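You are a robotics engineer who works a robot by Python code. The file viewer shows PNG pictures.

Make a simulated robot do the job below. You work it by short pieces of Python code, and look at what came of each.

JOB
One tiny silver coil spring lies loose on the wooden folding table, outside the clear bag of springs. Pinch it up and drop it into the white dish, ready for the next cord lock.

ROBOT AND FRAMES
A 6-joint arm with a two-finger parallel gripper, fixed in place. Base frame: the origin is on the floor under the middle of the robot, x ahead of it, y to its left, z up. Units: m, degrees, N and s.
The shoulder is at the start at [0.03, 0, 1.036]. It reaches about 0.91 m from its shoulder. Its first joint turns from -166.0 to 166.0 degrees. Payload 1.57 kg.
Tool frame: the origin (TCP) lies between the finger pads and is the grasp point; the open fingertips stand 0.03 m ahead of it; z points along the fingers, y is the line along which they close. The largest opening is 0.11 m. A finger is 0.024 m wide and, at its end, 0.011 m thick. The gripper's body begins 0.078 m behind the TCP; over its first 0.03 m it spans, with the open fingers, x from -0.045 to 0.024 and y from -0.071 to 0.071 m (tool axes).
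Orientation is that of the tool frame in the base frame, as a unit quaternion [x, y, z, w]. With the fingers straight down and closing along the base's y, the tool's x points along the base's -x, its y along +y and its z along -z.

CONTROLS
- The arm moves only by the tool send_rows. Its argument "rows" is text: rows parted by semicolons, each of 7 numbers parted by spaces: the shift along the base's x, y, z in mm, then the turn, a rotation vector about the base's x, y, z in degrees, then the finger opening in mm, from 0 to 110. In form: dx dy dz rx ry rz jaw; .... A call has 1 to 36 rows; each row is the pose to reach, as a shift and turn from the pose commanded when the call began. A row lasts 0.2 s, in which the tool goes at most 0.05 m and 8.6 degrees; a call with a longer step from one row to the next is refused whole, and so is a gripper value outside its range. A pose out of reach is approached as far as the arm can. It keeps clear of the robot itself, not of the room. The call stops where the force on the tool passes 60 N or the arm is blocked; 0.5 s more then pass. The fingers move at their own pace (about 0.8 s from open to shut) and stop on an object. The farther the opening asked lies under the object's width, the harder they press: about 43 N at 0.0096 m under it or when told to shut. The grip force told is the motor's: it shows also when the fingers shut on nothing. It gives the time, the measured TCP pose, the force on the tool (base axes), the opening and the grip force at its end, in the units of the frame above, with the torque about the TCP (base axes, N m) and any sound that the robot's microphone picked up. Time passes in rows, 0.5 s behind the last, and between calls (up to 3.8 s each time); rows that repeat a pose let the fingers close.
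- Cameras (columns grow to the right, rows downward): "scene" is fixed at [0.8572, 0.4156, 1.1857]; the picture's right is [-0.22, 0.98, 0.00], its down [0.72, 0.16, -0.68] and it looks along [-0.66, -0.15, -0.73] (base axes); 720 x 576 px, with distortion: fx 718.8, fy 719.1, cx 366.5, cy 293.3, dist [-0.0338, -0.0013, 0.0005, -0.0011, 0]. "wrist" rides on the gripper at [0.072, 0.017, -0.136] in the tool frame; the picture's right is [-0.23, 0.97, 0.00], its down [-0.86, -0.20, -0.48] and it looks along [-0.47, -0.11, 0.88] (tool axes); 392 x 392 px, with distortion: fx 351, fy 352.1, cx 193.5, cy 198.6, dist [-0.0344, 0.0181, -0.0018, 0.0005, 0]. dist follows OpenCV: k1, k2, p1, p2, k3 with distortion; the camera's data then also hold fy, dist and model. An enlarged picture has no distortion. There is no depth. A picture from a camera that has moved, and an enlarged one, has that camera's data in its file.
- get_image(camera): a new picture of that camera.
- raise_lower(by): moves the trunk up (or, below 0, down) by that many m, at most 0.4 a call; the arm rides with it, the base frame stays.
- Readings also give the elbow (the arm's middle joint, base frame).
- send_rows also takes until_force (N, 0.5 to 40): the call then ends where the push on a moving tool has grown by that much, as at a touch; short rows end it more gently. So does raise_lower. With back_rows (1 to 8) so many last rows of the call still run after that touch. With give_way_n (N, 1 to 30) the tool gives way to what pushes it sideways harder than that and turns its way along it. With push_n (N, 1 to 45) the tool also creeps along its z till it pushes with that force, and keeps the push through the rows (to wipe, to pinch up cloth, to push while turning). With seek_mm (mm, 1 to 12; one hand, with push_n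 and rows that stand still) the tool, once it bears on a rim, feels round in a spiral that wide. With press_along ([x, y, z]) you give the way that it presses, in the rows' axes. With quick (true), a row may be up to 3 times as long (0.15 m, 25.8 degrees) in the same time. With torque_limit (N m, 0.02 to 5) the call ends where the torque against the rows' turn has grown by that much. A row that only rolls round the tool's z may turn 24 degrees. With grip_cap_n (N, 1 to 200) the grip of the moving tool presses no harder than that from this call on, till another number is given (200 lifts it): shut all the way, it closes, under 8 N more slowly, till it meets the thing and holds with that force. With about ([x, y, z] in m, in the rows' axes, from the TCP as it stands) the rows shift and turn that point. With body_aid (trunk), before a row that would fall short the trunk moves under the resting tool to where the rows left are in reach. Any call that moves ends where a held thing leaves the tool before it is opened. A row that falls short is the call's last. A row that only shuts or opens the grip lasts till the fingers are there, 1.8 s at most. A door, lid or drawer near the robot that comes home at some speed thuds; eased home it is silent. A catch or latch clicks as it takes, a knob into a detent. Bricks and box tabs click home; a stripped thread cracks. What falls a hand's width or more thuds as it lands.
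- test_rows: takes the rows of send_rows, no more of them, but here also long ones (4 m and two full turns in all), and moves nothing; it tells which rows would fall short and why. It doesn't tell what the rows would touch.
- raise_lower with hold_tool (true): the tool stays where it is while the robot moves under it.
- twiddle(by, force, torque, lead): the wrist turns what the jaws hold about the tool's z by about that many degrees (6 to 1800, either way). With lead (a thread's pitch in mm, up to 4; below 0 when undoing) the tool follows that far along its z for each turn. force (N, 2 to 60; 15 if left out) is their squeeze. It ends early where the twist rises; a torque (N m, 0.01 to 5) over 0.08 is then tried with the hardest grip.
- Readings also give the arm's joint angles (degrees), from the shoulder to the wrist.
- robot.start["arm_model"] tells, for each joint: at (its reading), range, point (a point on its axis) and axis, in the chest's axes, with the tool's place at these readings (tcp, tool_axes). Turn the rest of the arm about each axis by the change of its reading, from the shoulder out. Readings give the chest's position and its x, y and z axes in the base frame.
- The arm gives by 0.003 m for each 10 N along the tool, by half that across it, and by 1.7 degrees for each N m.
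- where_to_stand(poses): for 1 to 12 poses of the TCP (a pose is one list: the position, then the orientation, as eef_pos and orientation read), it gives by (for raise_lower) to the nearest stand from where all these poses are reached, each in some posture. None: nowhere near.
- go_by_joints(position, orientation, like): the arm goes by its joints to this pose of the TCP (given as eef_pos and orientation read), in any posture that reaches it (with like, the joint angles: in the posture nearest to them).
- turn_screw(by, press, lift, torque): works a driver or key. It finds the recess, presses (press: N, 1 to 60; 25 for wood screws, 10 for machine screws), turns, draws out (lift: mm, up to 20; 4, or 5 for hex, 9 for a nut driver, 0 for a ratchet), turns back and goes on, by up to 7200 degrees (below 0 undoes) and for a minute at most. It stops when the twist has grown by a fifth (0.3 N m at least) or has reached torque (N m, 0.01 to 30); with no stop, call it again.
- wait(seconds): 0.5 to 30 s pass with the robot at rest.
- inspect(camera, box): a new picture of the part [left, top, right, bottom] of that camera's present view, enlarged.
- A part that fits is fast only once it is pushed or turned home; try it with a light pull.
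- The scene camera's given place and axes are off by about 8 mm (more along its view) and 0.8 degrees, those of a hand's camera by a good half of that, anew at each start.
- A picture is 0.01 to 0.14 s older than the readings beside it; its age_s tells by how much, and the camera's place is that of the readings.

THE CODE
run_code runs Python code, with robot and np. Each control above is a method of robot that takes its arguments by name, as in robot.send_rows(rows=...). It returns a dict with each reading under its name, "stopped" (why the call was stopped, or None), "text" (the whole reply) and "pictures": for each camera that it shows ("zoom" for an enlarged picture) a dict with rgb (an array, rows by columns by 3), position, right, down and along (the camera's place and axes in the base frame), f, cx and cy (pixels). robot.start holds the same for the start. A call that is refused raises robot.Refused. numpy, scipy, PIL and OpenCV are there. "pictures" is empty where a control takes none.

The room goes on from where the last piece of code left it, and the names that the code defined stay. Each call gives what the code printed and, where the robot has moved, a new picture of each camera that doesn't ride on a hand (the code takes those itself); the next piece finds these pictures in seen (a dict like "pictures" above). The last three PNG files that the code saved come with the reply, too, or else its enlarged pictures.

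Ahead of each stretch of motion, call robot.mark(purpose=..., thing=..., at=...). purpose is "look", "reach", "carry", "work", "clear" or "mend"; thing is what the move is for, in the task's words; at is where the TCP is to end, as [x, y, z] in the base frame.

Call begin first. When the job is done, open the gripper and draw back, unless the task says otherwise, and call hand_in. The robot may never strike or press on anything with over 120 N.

Request:
begin()

```text
The code runs in /workdir/runs/start0.
clock: 0.0
eef_pos: [0.1771, 0.374, 0.7355]
orientation: [0.0, 1.0, 0.0, -0.001]
wrist_force: [0.2, -0.5, -0.6]
torque: [-0.01, 0.02, 0.01]
gripper_width: 0.1099
gripper_force: 0.1
joint angles: [-68.4, 42.5, 0.0, 117.5, -5.7, 23.1, 62.4]
elbow: [0.1244, 0.2399, 1.2653]
trunk travel left (down, up): [-0.029, 0.561]
chest position: [0.0003, -0.0006, 1.0365]
chest axes: [[1.0, 0.0002, 0.0], [-0.0002, 1.0, 0.0], [0.0, 0.0, 1.0]]
at 0 s; pictures: scene
```

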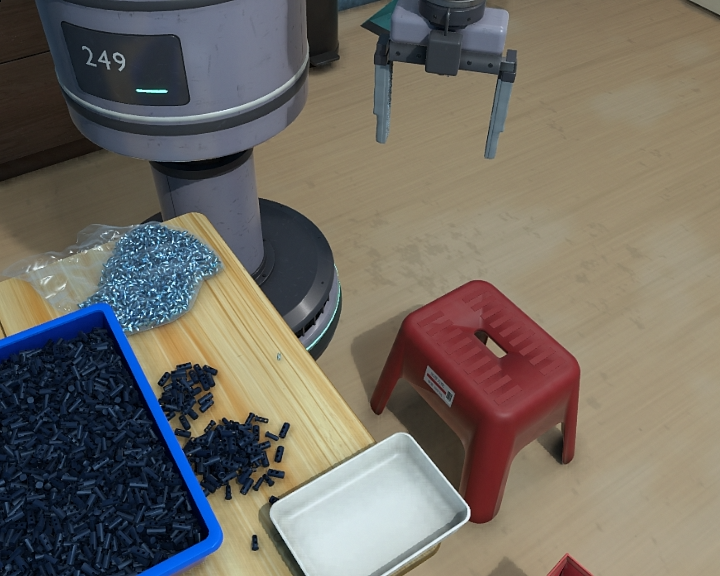

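```python
print(robot.start.keys())
print(robot.start['arm_model'])
print({k:v for k,v in robot.start['pictures']['scene'].items() if k!='rgb'})
from PIL import Image
z1=robot.inspect(camera='scene', box=[240,325,320,389])
Image.fromarray(z1['pictures']['zoom']['rgb']).save('z1.png')
print(z1['text'])
print({k:v for k,v in z1['pictures']['zoom'].items() if k!='rgb'})
z2=robot.inspect(camera='scene', box=[120,260,500,576])
Image.fromarray(z2['pictures']['zoom']['rgb']).save('z2.png')
w=robot.get_image(camera='wrist')
Image.fromarray(w['pictures']['wrist']['rgb']).save('w0.png')
print({k:v for k,v in w['pictures']['wrist'].items() if k!='rgb'})
```

```text
dict_keys(['stopped', 'text', 'clock', 'eef_pos', 'orientation', 'wrist_force', 'torque', 'gripper_width', 'gripper_force', 'joint angles', 'elbow', 'trunk travel left (down, up)', 'chest position', 'chest axes', 'pictures', 'arm_model'])
{'at': [-68.42, 42.47, 0.0, 117.52, -5.73, 23.13, 62.44], 'range': [[-164.0, 164.0], [-84.0, 118.0], [0.0, 0.0], [2.0, 147.0], [-164.0, 164.0], [-164.0, 164.0], [-172.0, 172.0]], 'point': [[0.03, 0.0, -0.1619], [0.03, 0.0, 0.0], [0.0556, 0.0647, 0.0759], [0.1251, 0.2405, 0.2285], [0.1505, 0.3047, 0.1457], [0.1776, 0.3732, -0.0567], [0.1776, 0.3733, -0.1267]], 'axis': [[0.0, 0.0, -1.0], [-0.9299, 0.3678, 0.0], [0.0, 0.0, 0.0], [-0.9299, 0.3678, 0.0], [0.1258, 0.3181, -0.9397], [-0.7681, 0.4005, -0.4996], [-0.0006, 0.0004, -1.0]], 'slides': [False, False, False, False, False, False, False], 'tcp': [0.1775, 0.3733, -0.2997], 'tool_axes': [[-1.0, -0.0004, 0.0006], [-0.0004, 1.0, 0.0004], [-0.0006, 0.0004, -1.0]]}
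{'position': array([0.8572, 0.4156, 1.1857]), 'right': array([-0.2174,  0.9761,  0.    ]), 'down': array([ 0.7158,  0.1594, -0.6799]), 'along': array([-0.6636, -0.1478, -0.7333]), 'f': 718.8, 'cx': 366.5, 'cy': 293.3, 'fy': 719.1, 'dist': array([-0.0338, -0.0013,  0.0005, -0.0011,  0.    ]), 'model': 'radial', 'age_s': 0.09}
8.99 times; it has an f, cx and cy of its own
{'position': array([0.8572, 0.4156, 1.1857]), 'right': array([-0.2174,  0.9761,  0.    ]), 'down': array([ 0.7158,  0.1594, -0.6799]), 'along': array([-0.6636, -0.1478, -0.7333]), 'f': 6461.7, 'cx': 1138.0, 'cy': -283.6, 'age_s': 0.09}
{'position': array([0.1046, 0.3895, 0.8721]), 'right': array([ 0.2261,  0.9741, -0.0014]), 'down': array([ 0.8552, -0.1979,  0.4789]), 'along': array([ 0.4662, -0.1095, -0.8779]), 'f': 351.0, 'cx': 193.5, 'cy': 198.6, 'fy': 352.1, 'dist': array([-0.0344,  0.0181, -0.0018,  0.0005,  0.    ]), 'model': 'radial', 'age_s': 0.025}
at 0 s; pictures: z1.png, z2.png, w0.png
```

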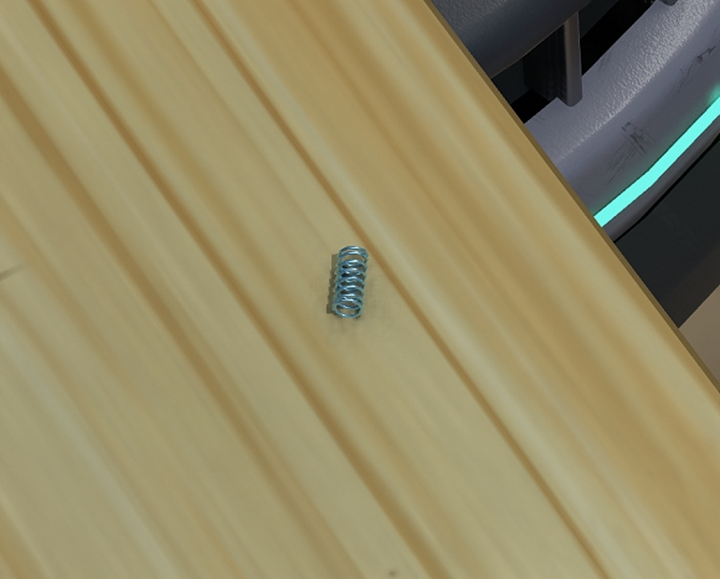

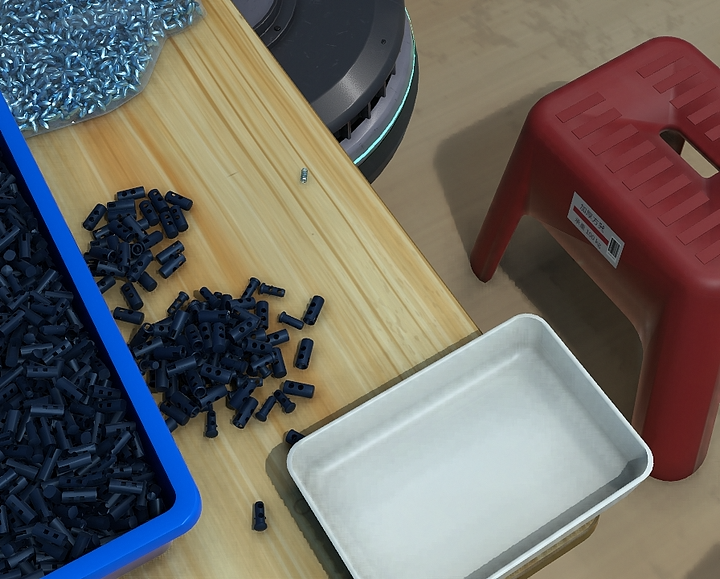

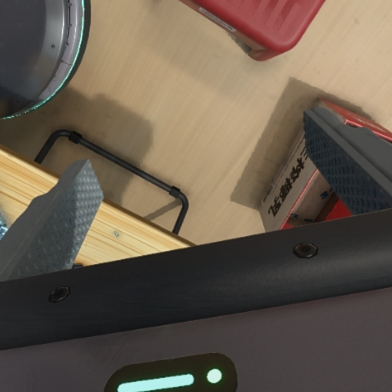

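```python
z3=robot.inspect(camera='wrist', box=[85,202,149,266])
Image.fromarray(z3['pictures']['zoom']['rgb']).save('z3.png')
print({k:v for k,v in z3['pictures']['zoom'].items() if k!='rgb'}, z3['pictures']['zoom']['rgb'].shape)
z4=robot.inspect(camera='wrist', box=[0,110,220,330])
Image.fromarray(z4['pictures']['zoom']['rgb']).save('z4.png')
z5=robot.inspect(camera='scene', box=[340,0,560,176])
Image.fromarray(z5['pictures']['zoom']['rgb']).save('z5.png')
```

```text
{'position': array([0.1046, 0.3895, 0.8721]), 'right': array([ 0.2261,  0.9741, -0.0014]), 'down': array([ 0.8552, -0.1979,  0.4789]), 'along': array([ 0.4662, -0.1095, -0.8779]), 'f': 2130.9, 'cx': 662.1, 'cy': -19.7, 'age_s': 0.025} (392, 392, 3)
at 0 s; pictures: z3.png, z4.png, z5.png
```

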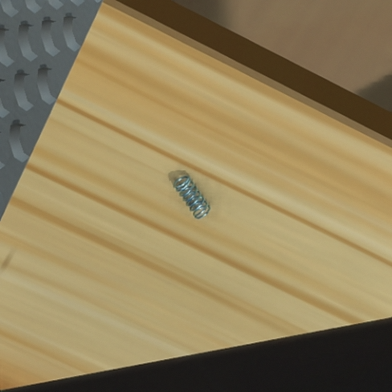

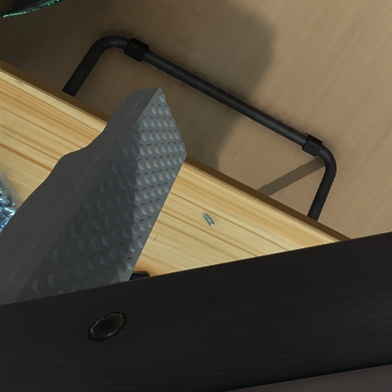

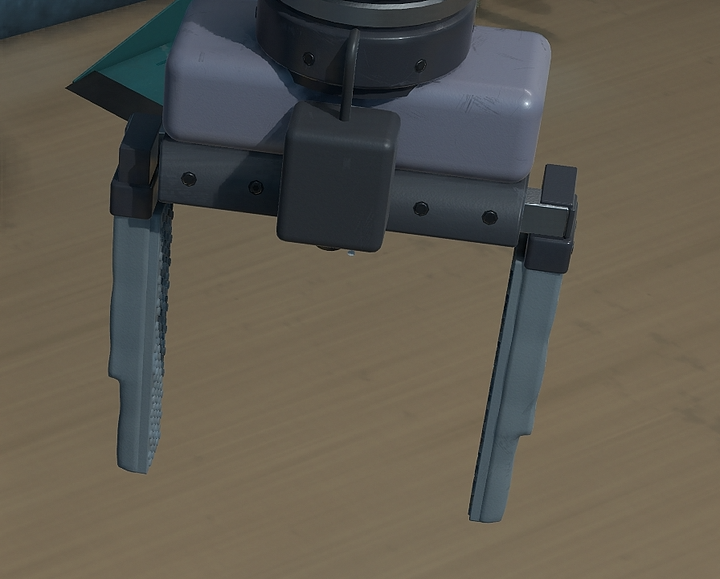

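```python
import cv2
from scipy.spatial.transform import Rotation as R
def ray(p,u,v):
    if 'dist' in p and p.get('dist') is not None:
        K=np.array([[p['f'],0,p['cx']],[0,p.get('fy',p['f']),p['cy']],[0,0,1]])
        x,y=cv2.undistortPoints(np.array([[[u,v]]],float),K,np.array(p['dist'])).ravel()
    else:
        x=(u-p['cx'])/p['f']; y=(v-p['cy'])/p['f']
    d=np.array(p['along'])+x*np.array(p['right'])+y*np.array(p['down'])
    return np.array(p['position']),d/np.linalg.norm(d)
def tri(rays):
    A=np.zeros((3,3));b=np.zeros(3)
    for o,d in rays:
        M=np.eye(3)-np.outer(d,d);A+=M;b+=M@o
    X=np.linalg.solve(A,b)
    return X,[np.linalg.norm(np.cross(X-o,d)) for o,d in rays]
def onz(r,z):
    o,d=r; return o+d*(z-o[2])/d[2]
def proj(p,X):
    q=np.array(X)-p['position']; z=q@p['along']
    return p['cx']+p['f']*(q@p['right'])/z, p['cy']+p['f']*(q@p['down'])/z
Z1=z1['pictures']['zoom'];Z3=z3['pictures']['zoom'];Z2=z2['pictures']['zoom'];Z5=z5['pictures']['zoom'];Z4=z4['pictures']['zoom']
S,e=tri([ray(Z1,351,282),ray(Z3,192,196)]);print(S,e)
print('mark',tri([ray(Z1,7,274),ray(Z3,7,260)]))
for p,a,b in [(Z1,(354,255),(348,309)),(Z3,(182,180),(202,212))]:
    A=onz(ray(p,*a),S[2]);B=onz(ray(p,*b),S[2]);print(A,B,np.linalg.norm(A-B),np.degrees(np.arctan2(*(B-A)[1::-1])))
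print('diam',30/Z1['f']*np.linalg.norm(S-Z1['position']))
for uv in [(528,313),(654,465),(286,455)]:
    print([onz(ray(Z2,*uv),S[2]+h).round(3) for h in (0.02,0.035)])
P0=robot.start['pictures']['scene']
for uv in [(200,213),(375,440),(440,548),(370,515),(215,375),(290,425),(220,265)]:
    print(uv,onz(ray(P0,*uv),S[2]).round(3))
# fingertips as check
t=np.array(robot.start['eef_pos'])
for s in (-1,1):
  for dx in (-.012,.012):
    print(proj(Z5,t+[dx,s*.055,-.03]),proj(Z5,t+[dx,s*.066,-.03]),proj(Z4,t+[dx,s*.055,-.03]))
```

```text
[0.34771754 0.20658493 0.47520291] [np.float64(0.016707263891936594), np.float64(0.016707263891936604)]
mark (array([0.35641013, 0.15840932, 0.47320468]), [np.float64(0.016081351221199188), np.float64(0.016081351221199126)])
[0.33774587 0.18810313 0.47520291] [0.3469773  0.19010789 0.47520291] 0.009446607295817795 12.252505919414267
[0.34072811 0.22386168 0.47520291] [0.34997619 0.2253881  0.47520291] 0.00937320931886795 9.37231315267242
diam 0.004173475100218865
[array([0.429, 0.361, 0.495]), array([0.438, 0.362, 0.51 ])]
[array([0.51 , 0.448, 0.495]), array([0.518, 0.447, 0.51 ])]
[array([0.55 , 0.245, 0.495]), array([0.556, 0.248, 0.51 ])]
(200, 213) [ 0.108 -0.008  0.475]
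(375, 440) [0.434 0.331 0.475]
(440, 548) [0.543 0.422 0.475]
(370, 515) [0.523 0.345 0.475]
(215, 375) [0.387 0.121 0.475]
(290, 425) [0.435 0.231 0.475]
(220, 265) [0.206 0.06  0.475]
(np.float64(244.61432473397565), np.float64(438.9938947664954)) (np.float64(214.08173686453046), np.float64(435.0801736661464)) (np.float64(159.5479105980202), np.float64(109.3473190993298))
(np.float64(232.7259358527898), np.float64(478.1720124683964)) (np.float64(201.61785545236157), np.float64(474.1029677473741)) (np.float64(187.60692550345635), np.float64(177.63160315162838))
(np.float64(556.686188214216), np.float64(478.99581802797195)) (np.float64(588.5842655829356), np.float64(483.0845699867752)) (np.float64(535.18028631348), np.float64(26.983675674080814))
(np.float64(550.8178271516379), np.float64(519.7795341935797)) (np.float64(583.3453983713348), np.float64(524.0342532329892)) (np.float64(541.9247194581671), np.float64(104.88614430333226))
at 0 s; pictures: none, as the robot has not moved
```

```python
def zoom(cam,box,name=None):
    z=robot.inspect(camera=cam, box=box)['pictures']['zoom']
    if name: Image.fromarray(z['rgb']).save(name)
    return z
WL=zoom('wrist',[62,146,126,210]); WR=zoom('wrist',[276,100,340,164])
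Image.fromarray(np.hstack([cv2.resize(WL['rgb'],None,fx=2,fy=2),cv2.resize(WR['rgb'],None,fx=2,fy=2)])).save('a.png')
SL=zoom('scene',[360,100,520,180],'b.png')
print(SL['rgb'].shape)
WF=zoom('wrist',[0,0,392,392]); Image.fromarray(cv2.resize(WF['rgb'],None,fx=2.5,fy=2.5,interpolation=cv2.INTER_CUBIC)).save('c.png')
```

```text
(579, 720, 3)
at 0 s; pictures: a.png, b.png, c.png
```

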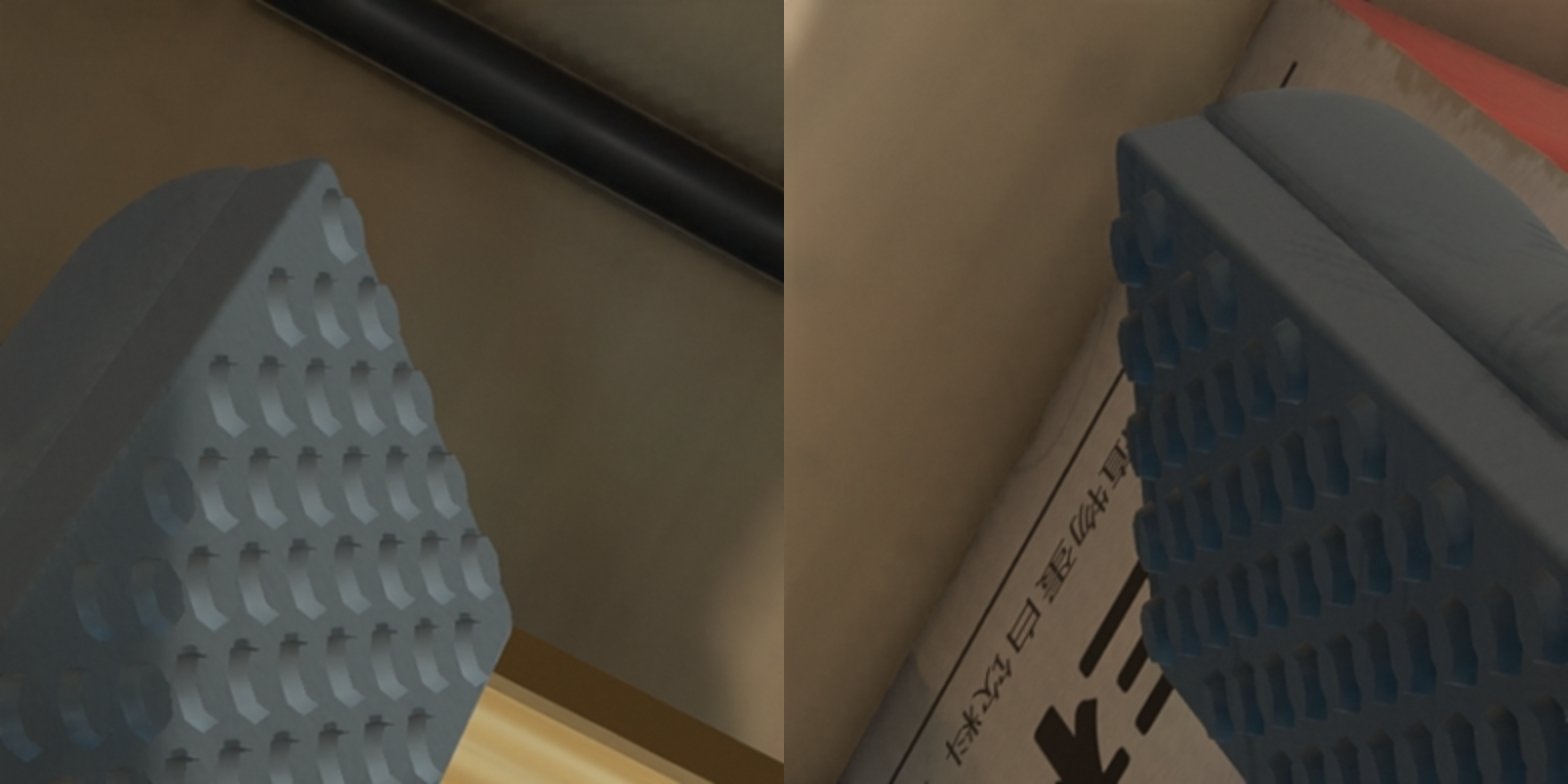

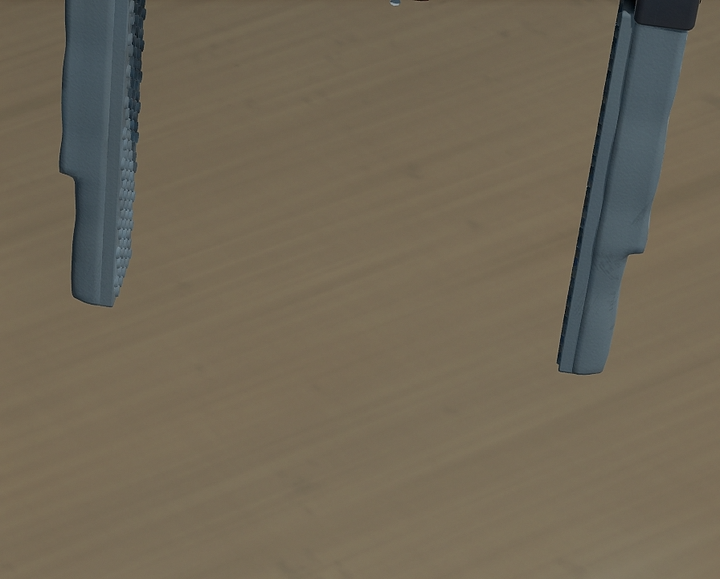

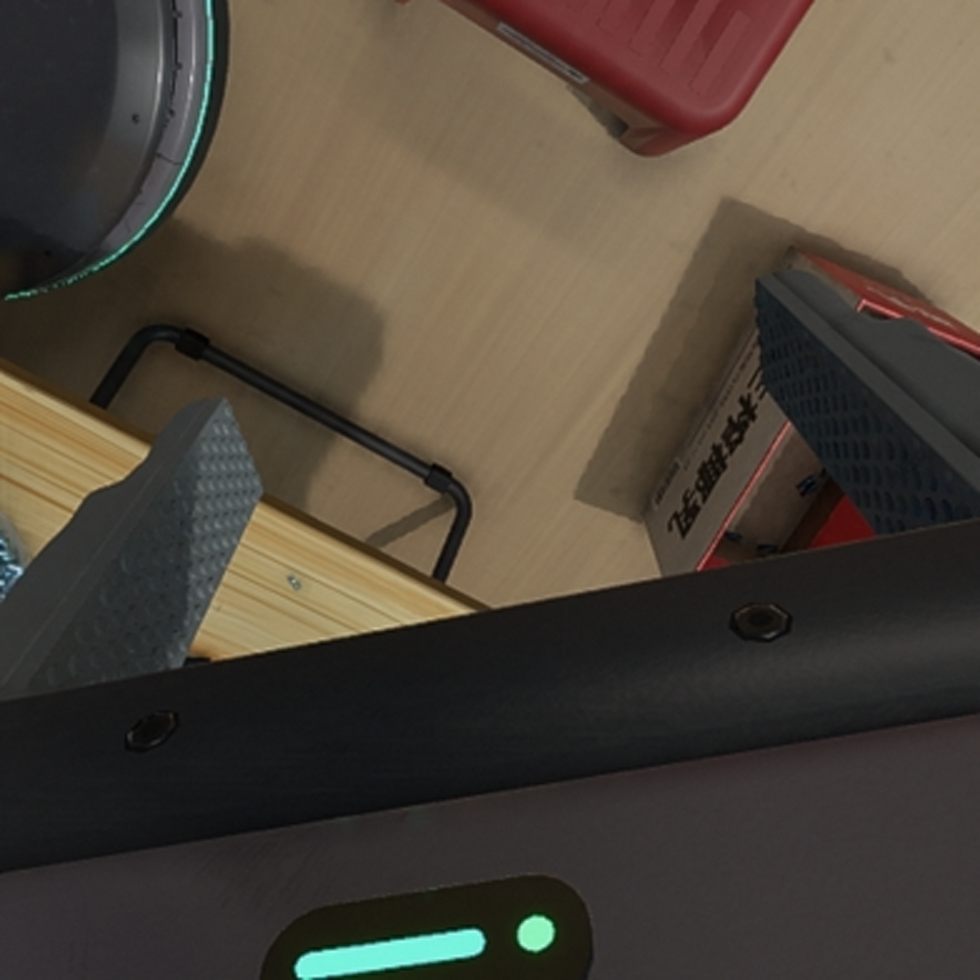

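```python
from scipy.optimize import least_squares
st0=robot.start
def pose(r): return np.array(r['eef_pos']),R.from_quat(r['orientation']).as_matrix()
T0=pose(st0)
def camR(p): return np.array([p['right'],p['down'],p['along']]).T
def corr(p,c,T=None):
    q=dict(p); Rc=camR(p)
    q['position']=np.array(p['position'])+Rc@c[:3]
    Rn=Rc@R.from_rotvec(c[3:6]).as_matrix()
    q['right'],q['down'],q['along']=Rn.T
    return q
def tp(T,v): return T[0]+T[1]@np.array(v)
h=0.0552
fixed=[('w',WL,tp(T0,[.012,-h,.03]),(163,80),3),('w',WL,tp(T0,[-.012,-h,.03]),(256.5,313),3),
       ('w',WR,tp(T0,[.012,h,.03]),(168,68.5),3),('w',WR,tp(T0,[-.012,h,.03]),(181,326),3),
       ('s',SL,tp(T0,[-.012,-h,.03]),(112,306),2),('s',SL,tp(T0,[-.012,h,.03]),(561,372),2)]
free={'spring':[('s',Z1,(351,282),2),('w',Z3,(192,196),2)],'mark':[('s',Z1,(7,274),4),('w',Z3,(7,260),3)]}
def solve(verbose=True):
    names=list(free)
    x0=np.concatenate([np.zeros(12)]+[tri([ray(p,*uv) for c,p,uv,s in free[n]])[0] for n in names])
    def res(x):
        C={'s':x[:6],'w':x[6:12]}
        r=list(x[:3]/[.008,.008,.012])+list(x[3:6]/np.radians(.8))+list(x[6:9]/[.004,.004,.006])+list(x[9:12]/np.radians(.45))
        for c,p,X,uv,s in fixed: r+=list((np.array(proj(corr(p,C[c]),X))-uv)/s)
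        for i,n in enumerate(names):
            for c,p,uv,s in free[n]: r+=list((np.array(proj(corr(p,C[c]),x[12+3*i:15+3*i]))-uv)/s)
        return np.array(r)
    o=least_squares(res,x0,x_scale=0.01)
    sd=np.sqrt(np.diag(np.linalg.inv(o.jac.T@o.jac)))
    x=o.x
    if verbose:
        print('scene',(x[:3]*1e3).round(1),np.degrees(x[3:6]).round(2),'wrist',(x[6:9]*1e3).round(1),np.degrees(x[9:12]).round(2))
        print('res',o.fun.round(1))
        for i,n in enumerate(names): print(n,x[12+3*i:15+3*i].round(4),sd[12+3*i:15+3*i].round(4))
    return x[:6],x[6:12],{n:x[12+3*i:15+3*i] for i,n in enumerate(names)}
cs,cw,PT=solve()
A_=zoom('wrist',[180,0,260,80]);B_=zoom('scene',[410,355,490,419])
Image.fromarray(cv2.resize(A_['rgb'],None,fx=2,fy=2)).save('a.png');Image.fromarray(B_['rgb']).save('b.png')
```

```text
scene [10.5 -2.3 16.8] [-0.06  1.51 -0.48] wrist [-1.6  5.   0.2] [-0.62  0.35  0.2 ]
res [ 1.3 -0.3  1.4 -0.1  1.9 -0.6 -0.4  1.2  0.  -1.4  0.8  0.4 -0.4 -1.3
  1.2  0.9 -1.7 -2.2  1.1  2.9  0.5  0.3 -0.5 -0.3  0.3  0.1 -0.4  0.1
 -0.4 -0.3  0.6 -0.2]
spring [0.3453 0.2294 0.4938] [0.0016 0.0015 0.0024]
mark [0.353  0.184  0.4924] [0.0017 0.0018 0.0026]
at 0 s; pictures: a.png, b.png
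```

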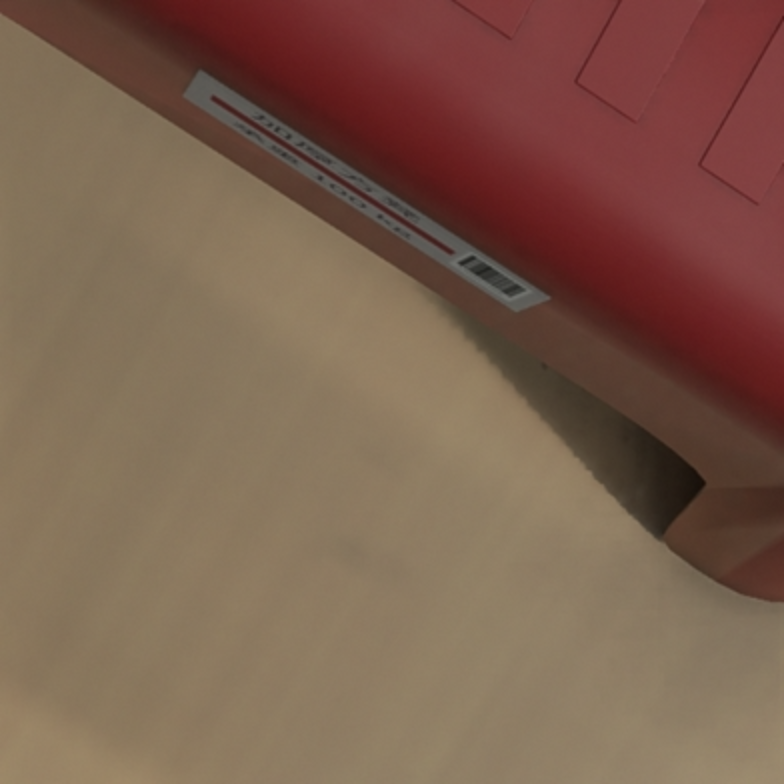

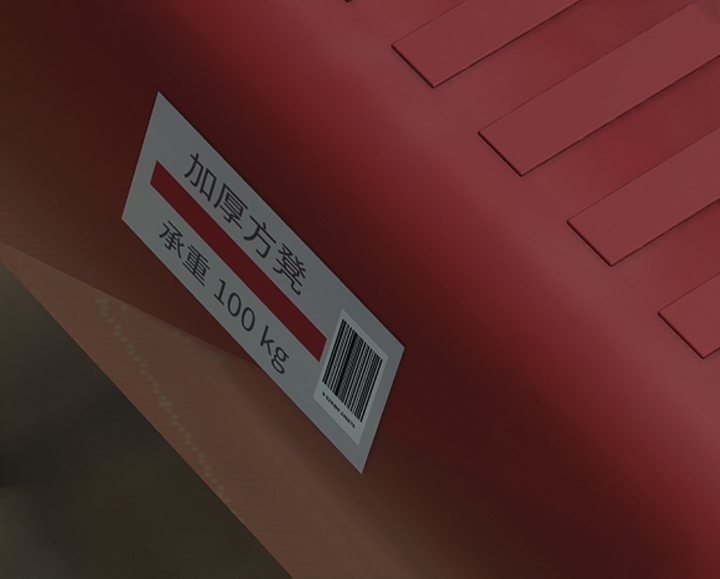

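```python
for i,(a,b) in enumerate([((200,69),(159,91)),((183,96),(121.5,218)),((551,297),(405,347)),((518,311),(361.5,474))]):
    free['lab%d'%i]=[('w',A_,(a[0]/2,a[1]/2),2),('s',B_,b,2)]
fixed=[(c,p,X,uv,s*1.7) for c,p,X,uv,s in fixed]
cs,cw,PT=solve()
S=PT['spring']
for p,a,b in [(corr(Z1,cs),(354,255),(348,309)),(corr(Z3,cw),(182,180),(202,212))]:
    A=onz(ray(p,*a),S[2]);B=onz(ray(p,*b),S[2]);print(np.linalg.norm(A-B),np.degrees(np.arctan2(*(B-A)[1::-1])))
for uv in [(528,313),(654,465),(286,455)]:
    print([onz(ray(corr(Z2,cs),*uv),S[2]+h_).round(3) for h_ in (0.02,0.035)])
for uv in [(200,213),(375,440),(370,515),(215,375),(290,425),(220,265)]:
    print(uv,onz(ray(corr(P0,cs),*uv),S[2]).round(3))
def fmt(rows): return '; '.join(' '.join('%.2f'%v for v in r) for r in rows)
def mj(s): return 10*s**3-15*s**4+6*s**5
def sm(s): return 3*s**2-2*s**3
goal=np.array([S[0],S[1],S[2]+0.03+0.045])
d=(goal-T0[0])*1e3
N=11
rows=[]
for i in range(1,N+1):
    s=i/N; a=sm(min(1,s*1.1)); b=sm(s)
    rows.append([d[0]*a,d[1]*a,d[2]*b,0,0,10.5*a,110+(24-110)*a])
print(np.round(rows,1), np.linalg.norm(np.diff(np.array(rows)[:,:3],axis=0),axis=1))
print(robot.test_rows(rows=fmt(rows))['text'])
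```

```text
scene [ 7.1 -1.9 11.1] [-0.1   1.67 -0.32] wrist [-0.4  5.6  0.3] [-0.39  0.02  0.09]
res [ 0.9 -0.2  0.9 -0.1  2.1 -0.4 -0.1  1.4  0.1 -0.9  0.1  0.2 -0.3 -0.9
  0.6  0.5 -1.  -1.3  0.8  1.9  0.8  0.4 -0.7 -0.3  0.2  0.1 -0.3  0.1
 -0.4 -0.3  0.6 -0.2  0.1 -0.  -0.1 -0.  -0.1  0.   0.   0.   0.2 -0.
 -0.1 -0.  -0.4  0.1  0.2  0. ]
spring [0.3453 0.2275 0.4915] [0.0019 0.0018 0.003 ]
mark [0.3531 0.1817 0.4902] [0.0021 0.0022 0.0033]
lab0 [0.1153 0.3978 0.2264] [0.0035 0.0025 0.0079]
lab1 [0.119  0.3944 0.1907] [0.0037 0.0026 0.0087]
lab2 [0.1625 0.4491 0.2269] [0.0032 0.0025 0.0074]
lab3 [0.1664 0.4459 0.191 ] [0.0034 0.0027 0.0082]
0.009086194332326651 11.336782553343388
0.00911820645961615 9.11358835445426
[array([0.43 , 0.391, 0.511]), array([0.439, 0.391, 0.526])]
[array([0.509, 0.474, 0.511]), array([0.516, 0.472, 0.526])]
[array([0.546, 0.277, 0.511]), array([0.553, 0.281, 0.526])]
(200, 213) [0.12  0.043 0.491]
(375, 440) [0.433 0.363 0.491]
(370, 515) [0.52  0.375 0.491]
(215, 375) [0.389 0.162 0.491]
(290, 425) [0.435 0.267 0.491]
(220, 265) [0.215 0.107 0.491]
[[   4.7   -4.1   -3.9    0.     0.     0.3  107.6]
 [  17.5  -15.2  -14.7    0.     0.     1.1  101.1]
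 [  36.3  -31.6  -30.9    0.     0.     2.3   91.4]
 [  59.2  -51.6  -50.8    0.     0.     3.7   79.7]
 [  84.1  -73.2  -73.     0.     0.     5.2   67. ]
 [ 109.   -94.9  -96.     0.     0.     6.8   54.3]
 [ 131.9 -114.9 -118.2    0.     0.     8.2   42.6]
 [ 150.7 -131.3 -138.2    0.     0.     9.4   32.9]
 [ 163.5 -142.4 -154.3    0.     0.    10.2   26.4]
 [ 168.2 -146.5 -165.1    0.     0.    10.5   24. ]
 [ 168.2 -146.5 -169.     0.     0.    10.5   24. ]] [20.09887064 29.73841128 36.30397476 39.79888791 40.22926866 37.60771734
 31.9649249  23.39956931 12.47077421  3.93648769]
every row is in reach
at 0 s; pictures: scene
```

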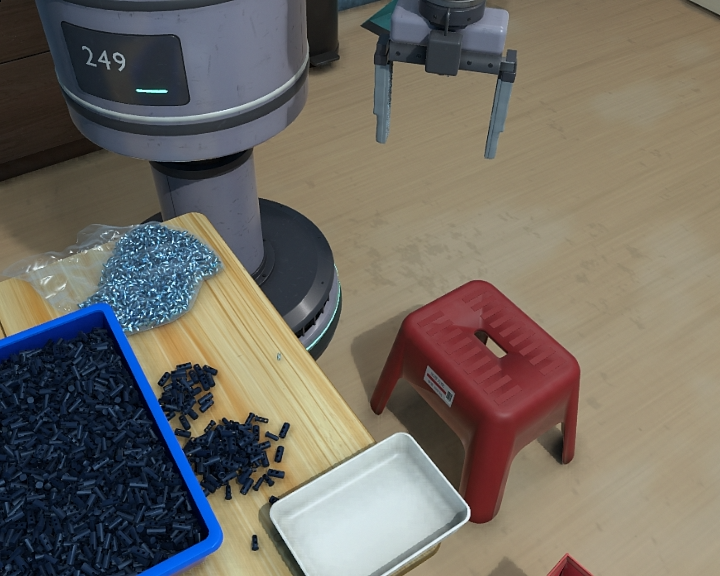

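```python
robot.mark(purpose='reach',thing='loose silver coil spring',at=[float(S[0]),float(S[1]),float(S[2]+0.029)])
r1=robot.send_rows(rows=fmt(rows));print(r1['text'])
T1=pose(r1)
W1=robot.get_image(camera='wrist')['pictures']['wrist']
Image.fromarray(cv2.resize(W1['rgb'],None,fx=2,fy=2)).save('a.png')
u,v=proj(corr(W1,cw),S);print(u,v)
W1z=zoom('wrist',[130,110,260,240]);Image.fromarray(cv2.resize(W1z['rgb'],None,fx=2,fy=2)).save('b.png')
S1z=zoom('scene',[220,285,340,381],'c.png')
```

```text
clock: 2.6
eef_pos: [0.345, 0.227, 0.5675]
orientation: [-0.092, 0.996, -0.001, -0.001]
wrist_force: [0.1, -1.0, 0.8]
torque: [0.0, -0.01, 0.0]
gripper_width: 0.0239
gripper_force: 0.0
joint angles: [-35.8, 69.2, 0.0, 107.5, 0.1, 3.8, 23.3]
elbow: [0.302, 0.1984, 1.1244]
joints allow a turn about the tool's z of: [160.0, -200.0]
trunk travel left (down, up): [-0.029, 0.561]
chest position: [0.0004, -0.0006, 1.0365]
chest axes: [[1.0, 0.0, -0.0001], [0.0, 1.0, 0.0], [0.0001, 0.0, 1.0]]
195.27368881409845 130.51251787795502
at 3 s; pictures: scene, a.png, b.png, c.png
```

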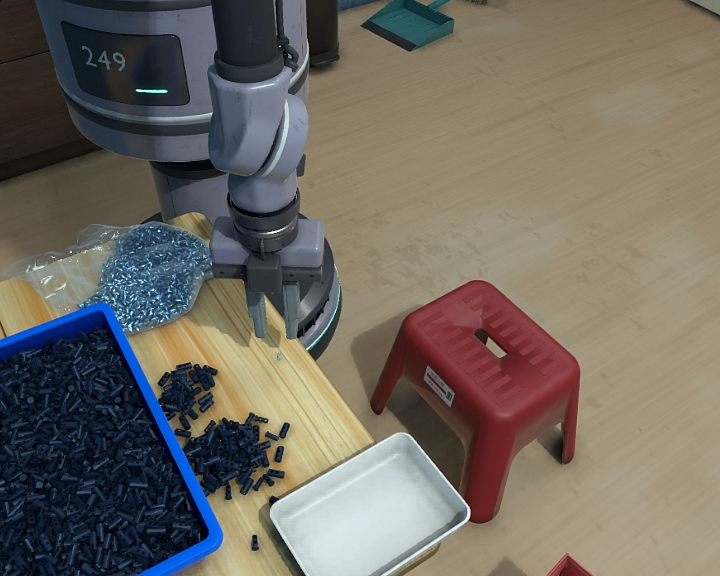

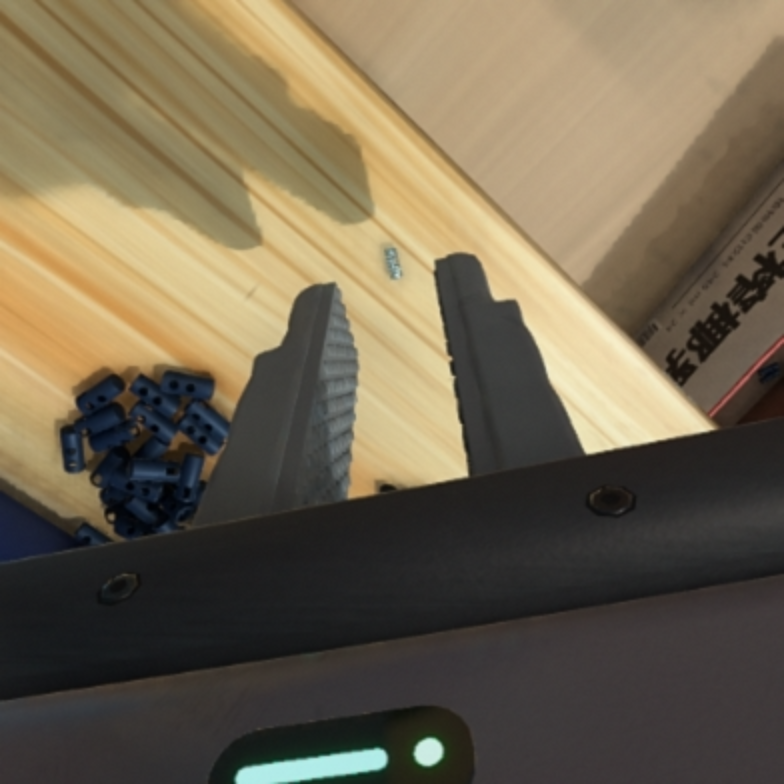

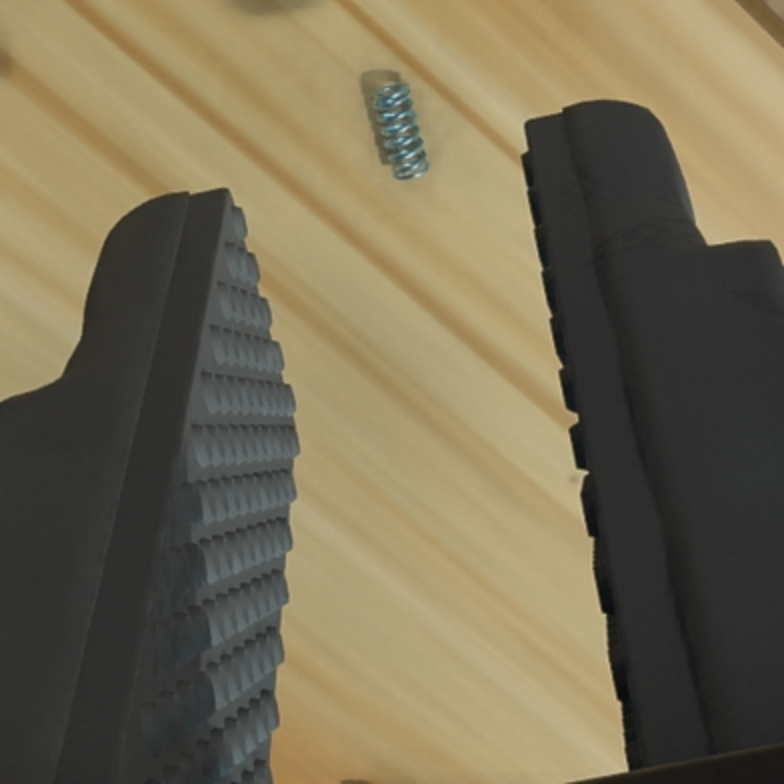

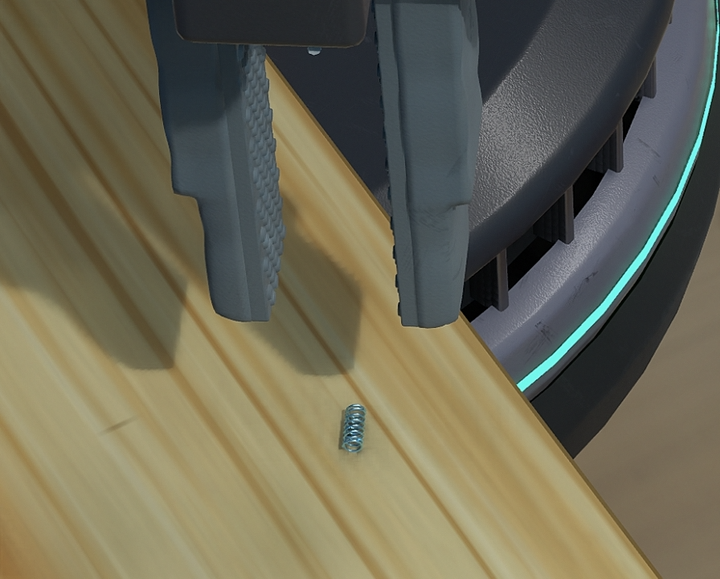

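```python
h=0.0556;hw=0.0118
h1=0.012+0.0006
fixed=[('w',WL,tp(T0,[hw,-h,.03]),(163,80),4),('w',WL,tp(T0,[-hw,-h,.03]),(256.5,313),4),
       ('w',WR,tp(T0,[hw,h,.03]),(168,68.5),4),('w',WR,tp(T0,[-hw,h,.03]),(181,326),4),
       ('s',SL,tp(T0,[-hw,-h,.03]),(112,306),3),('s',SL,tp(T0,[-hw,h,.03]),(561,372),3),
       ('w',W1z,tp(T1,[hw,-h1,.03]),(229/2,187/2),3),('w',W1z,tp(T1,[hw,h1,.03]),(526/2,120/2),3),
       ('s',S1z,tp(T1,[-hw,-h1,.03]),(268,321),3),('s',S1z,tp(T1,[-hw,h1,.03]),(402,325),3)]
free['spring']+=[('w',W1z,(401/2,131/2),1.5)]
free['mark']+=[('w',WF if False else dict(zoom('wrist',[0,0,392,392])),(0,0),1e4)][:0]
cs,cw,PT=solve()
S=PT['spring']
p=corr(W1z,cw)
A=onz(ray(p,391/2,90/2),S[2]);B=onz(ray(p,411/2,172/2),S[2]);print(np.linalg.norm(A-B),np.degrees(np.arctan2(*(B-A)[1::-1])))
print('diam',37/2/p['f']*((S-p['position'])@p['along']))
print('in tool',T1[1].T@(S-T1[0]))
print(T1[1])
W1s=zoom('wrist',[164,100,228,164]);Image.fromarray(cv2.resize(W1s['rgb'],None,fx=2,fy=2)).save('a.png')
for P,T in((WL,T0),(W1z,T1)): print(T[1].T@(P['position']-T[0]), (T[1].T@camR(P)).round(4))
```

```text
scene [ 4.4 -1.1  8.3] [-0.08  1.85 -0.38] wrist [-1.7  5.8 -1. ] [-0.44  0.28  0.1 ]
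res [ 0.6 -0.1  0.7 -0.1  2.3 -0.5 -0.4  1.4 -0.2 -1.   0.6  0.2  0.9 -0.9
  1.3 -0.5 -0.  -1.1  1.9  1.3  0.7  0.3 -0.5 -0.2 -2.1  0.8 -2.5  0.7
 -0.5 -0.2 -1.2 -0.   0.9  0.1 -0.4  0.2 -0.8  0.2 -0.3 -0.2  0.4 -0.1
  0.2 -0.1 -0.1 -0.   0.  -0.  -0.  -0.   0.1 -0.  -0.1 -0.  -0.5  0.1
  0.2  0. ]
spring [0.3464 0.2278 0.4913] [0.0004 0.0003 0.0008]
mark [0.3542 0.1818 0.49  ] [0.0007 0.0007 0.0012]
lab0 [0.1157 0.3993 0.2262] [0.0016 0.0013 0.0053]
lab1 [0.1195 0.396  0.1906] [0.0016 0.0014 0.0058]
lab2 [0.163  0.4507 0.2266] [0.0015 0.0013 0.0047]
lab3 [0.1669 0.4476 0.1908] [0.0016 0.0014 0.0053]
0.009179591395668058 10.782854510934294
diam 0.0038955852991535427
in tool [-0.00163633  0.00065005  0.07616241]
[[-0.98307816 -0.18317771 -0.00180713]
 [-0.18317371  0.98307816 -0.00217495]
 [ 0.00217495 -0.00180713 -0.999996  ]]
[ 0.07277305  0.0155     -0.13645473] [[-2.261e-01 -8.542e-01 -4.680e-01]
 [ 9.741e-01 -1.979e-01 -1.095e-01]
 [ 9.000e-04 -4.806e-01  8.770e-01]]
[ 0.07217929  0.01630323 -0.13517302] [[-0.2303 -0.8543 -0.4659]
 [ 0.9731 -0.2037 -0.1076]
 [-0.003  -0.4782  0.8783]]
at 3 s; pictures: a.png
```

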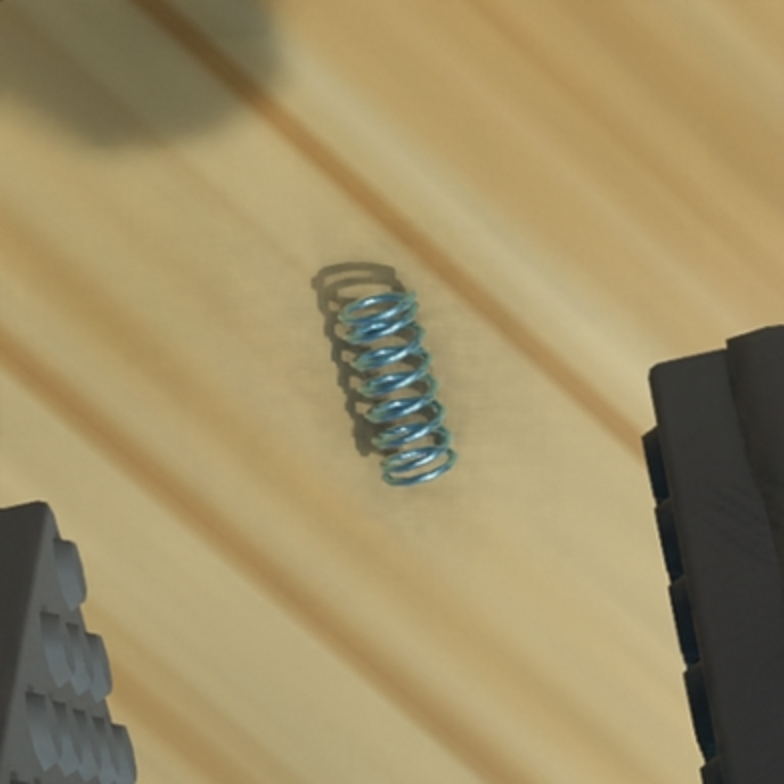

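```python
robot.mark(purpose='reach',thing='loose silver coil spring',at=[float(S[0]),float(S[1]),0.520])
dx,dy=1.2,0.8
zs=[-4,-9,-14,-19,-24,-29,-34,-38.5,-41.5,-43.5,-44.7,-45.5,-46.3,-47.1,-47.9,-48.7,-49.5,-50.3,-51.1]
rows=[]
for i,z in enumerate(zs):
    a=min(1,(i+1)/5)
    rows.append([dx*a,dy*a,z,0,0,0,[20.5,17.3,14][min(i,2)]])
r2=robot.send_rows(rows=fmt(rows),until_force=2.5);print(r2['text'])
T2=pose(r2)
W2z=zoom('wrist',[150,110,260,220]);Image.fromarray(cv2.resize(W2z['rgb'],None,fx=2,fy=2)).save('b.png')
S2z=zoom('scene',[240,315,320,379],'c.png')
```

```text
clock: 6.2
eef_pos: [0.3475, 0.2274, 0.5197]
orientation: [-0.092, 0.996, -0.001, -0.001]
wrist_force: [0.5, 0.3, -0.7]
torque: [0.02, -0.02, 0.01]
gripper_width: 0.0141
gripper_force: 0.0
joint angles: [-35.6, 76.9, 0.0, 101.0, 0.6, 2.4, 23.3]
elbow: [0.305, 0.1985, 1.0792]
joints allow a turn about the tool's z of: [170.0, -220.0]
trunk travel left (down, up): [-0.029, 0.561]
chest position: [0.0003, -0.0006, 1.0365]
chest axes: [[1.0, 0.0, 0.0], [0.0, 1.0, 0.0], [0.0, 0.0, 1.0]]
stopped in row 15: the force on the tool changed by as much as was asked; the commanded pose now lies on the row's line, as far along as the tool got
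at 6 s; pictures: scene, b.png, c.png
```

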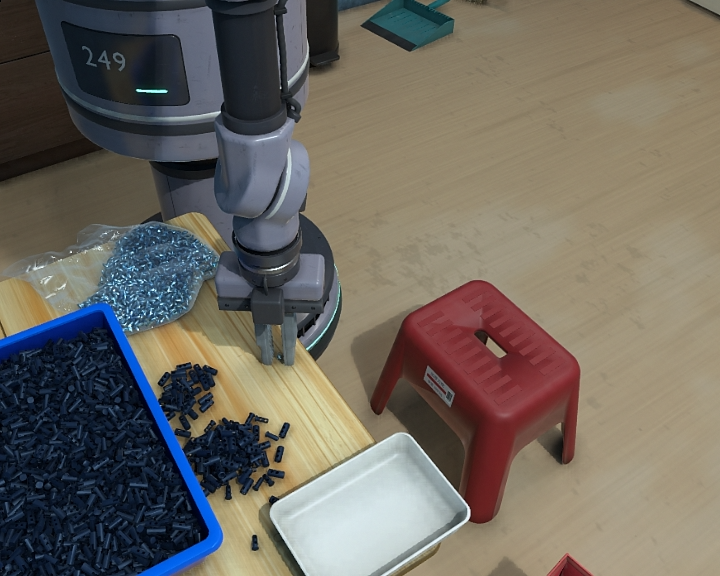

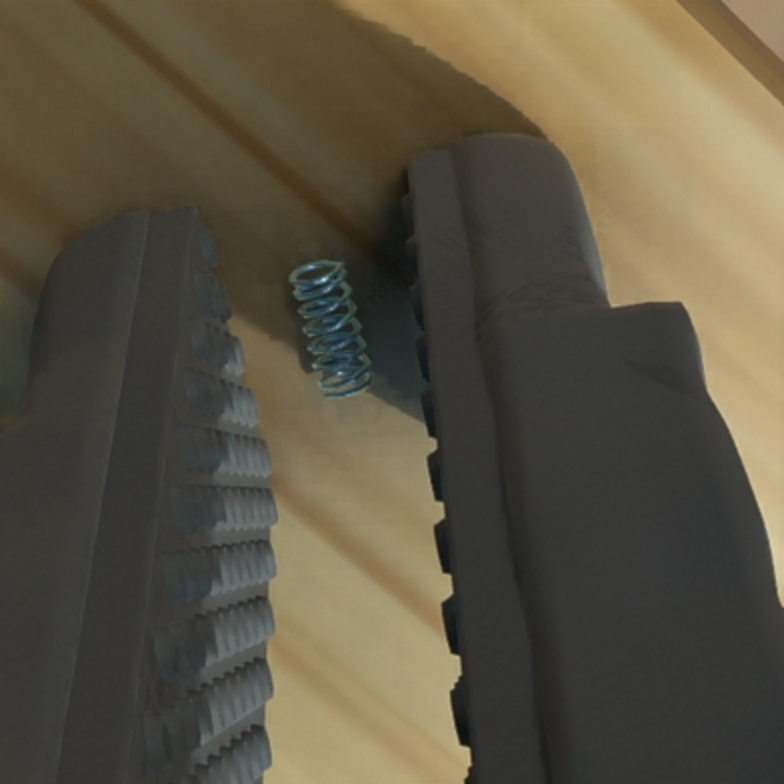

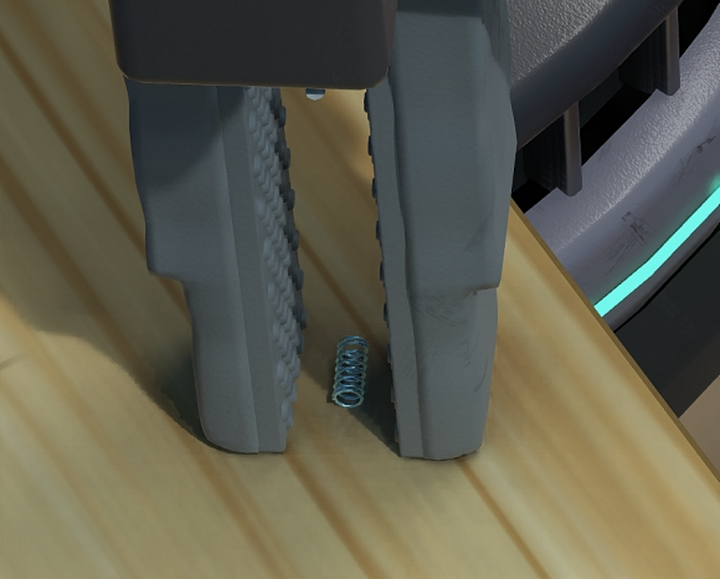

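```python
r3=robot.send_rows(rows='0 0 0 0 0 0 0',grip_cap_n=6);print(r3['text'])
W3z=zoom('wrist',[150,110,260,220]);Image.fromarray(cv2.resize(W3z['rgb'],None,fx=2,fy=2)).save('b.png')
S3z=zoom('scene',[240,315,320,379],'c.png')
D=zoom('scene',[255,396,480,576],'d.png')
```

```text
clock: 7.1
eef_pos: [0.3475, 0.2274, 0.5197]
orientation: [-0.091, 0.996, -0.001, -0.001]
wrist_force: [-0.1, -0.7, 0.1]
mean force: [-0.26, -0.03, 0.4]
torque: [-0.01, 0.01, -0.01]
gripper_width: 0.0028
gripper_force: 30.5
joint angles: [-35.6, 76.9, 0.0, 101.0, 0.6, 2.4, 23.3]
elbow: [0.305, 0.1985, 1.0792]
joints allow a turn about the tool's z of: [170.0, -220.0]
trunk travel left (down, up): [-0.029, 0.561]
chest position: [0.0003, -0.0006, 1.0365]
chest axes: [[1.0, 0.0, 0.0], [0.0, 1.0, 0.0], [0.0, 0.0, 1.0]]
at 7 s; pictures: scene, b.png, c.png, d.png
```

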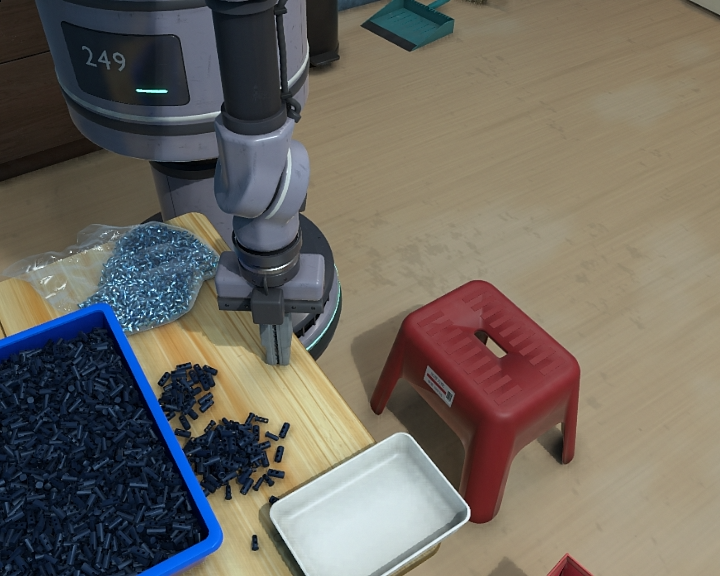

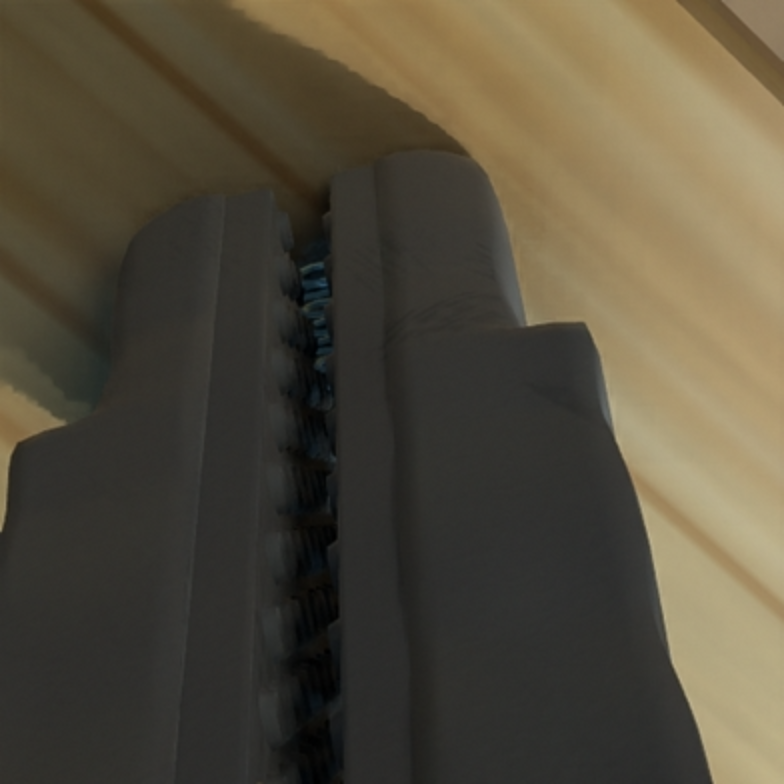

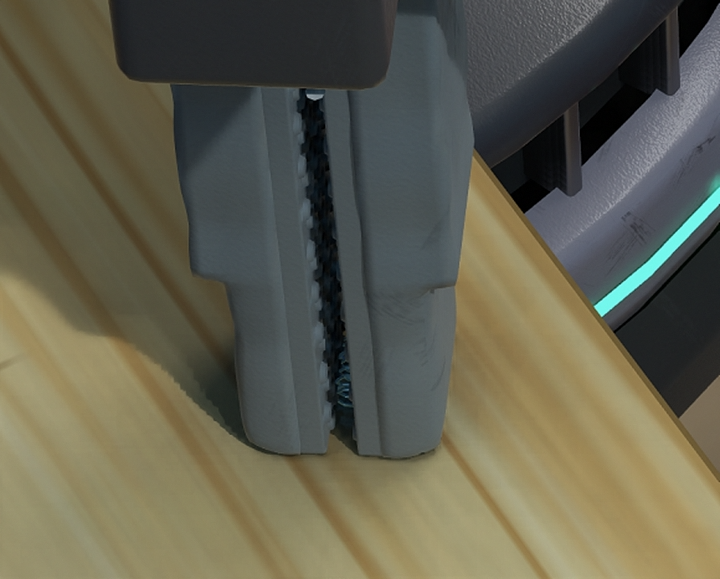

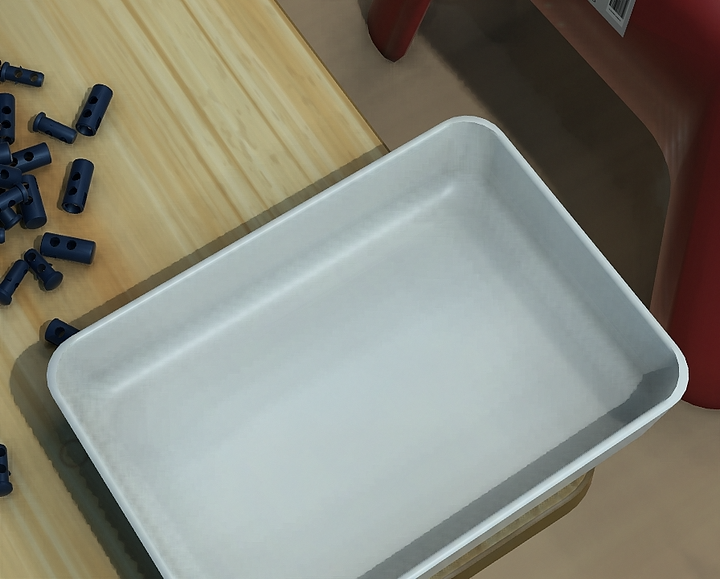

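```python
ZT=0.4897
tip=tp(T1,[-hw,-h1,.03]); sh=onz(ray(corr(S1z,cs),171,369),ZT); L=(sh-tip)/(tip[2]-ZT);print(L)
Dc=corr(D,cs)
for hh in (0.02,0.025,0.03,0.035,0.04):
    c=[onz(ray(Dc,*uv),ZT+hh) for uv in [(47,372),(470,115),(689,378)]]
    print(hh,np.round(c,3).tolist(),'mid',((c[0]+c[2])/2).round(3),'shadow',np.round(proj(Dc,c[0]+L*hh)), np.round(proj(Dc,onz(ray(Dc,250,234),ZT+hh)+L*hh)))
```

```text
[-0.41893798 -0.62982849 -1.        ]
0.02 [[0.549, 0.278, 0.51], [0.43, 0.391, 0.51], [0.508, 0.474, 0.51]] mid [0.529 0.376 0.51 ] shadow [ 21. 368.] [219. 235.]
0.025 [[0.551, 0.279, 0.515], [0.433, 0.391, 0.515], [0.511, 0.474, 0.515]] mid [0.531 0.376 0.515] shadow [ 15. 368.] [212. 235.]
0.03 [[0.554, 0.28, 0.52], [0.436, 0.392, 0.52], [0.513, 0.473, 0.52]] mid [0.534 0.377 0.52 ] shadow [  8. 367.] [204. 235.]
0.035 [[0.556, 0.281, 0.525], [0.439, 0.392, 0.525], [0.516, 0.473, 0.525]] mid [0.536 0.377 0.525] shadow [  2. 366.] [197. 235.]
0.04 [[0.558, 0.282, 0.53], [0.442, 0.392, 0.53], [0.519, 0.472, 0.53]] mid [0.538 0.377 0.53 ] shadow [ -5. 365.] [189. 235.]
at 7 s; pictures: none, as the robot has not moved
```

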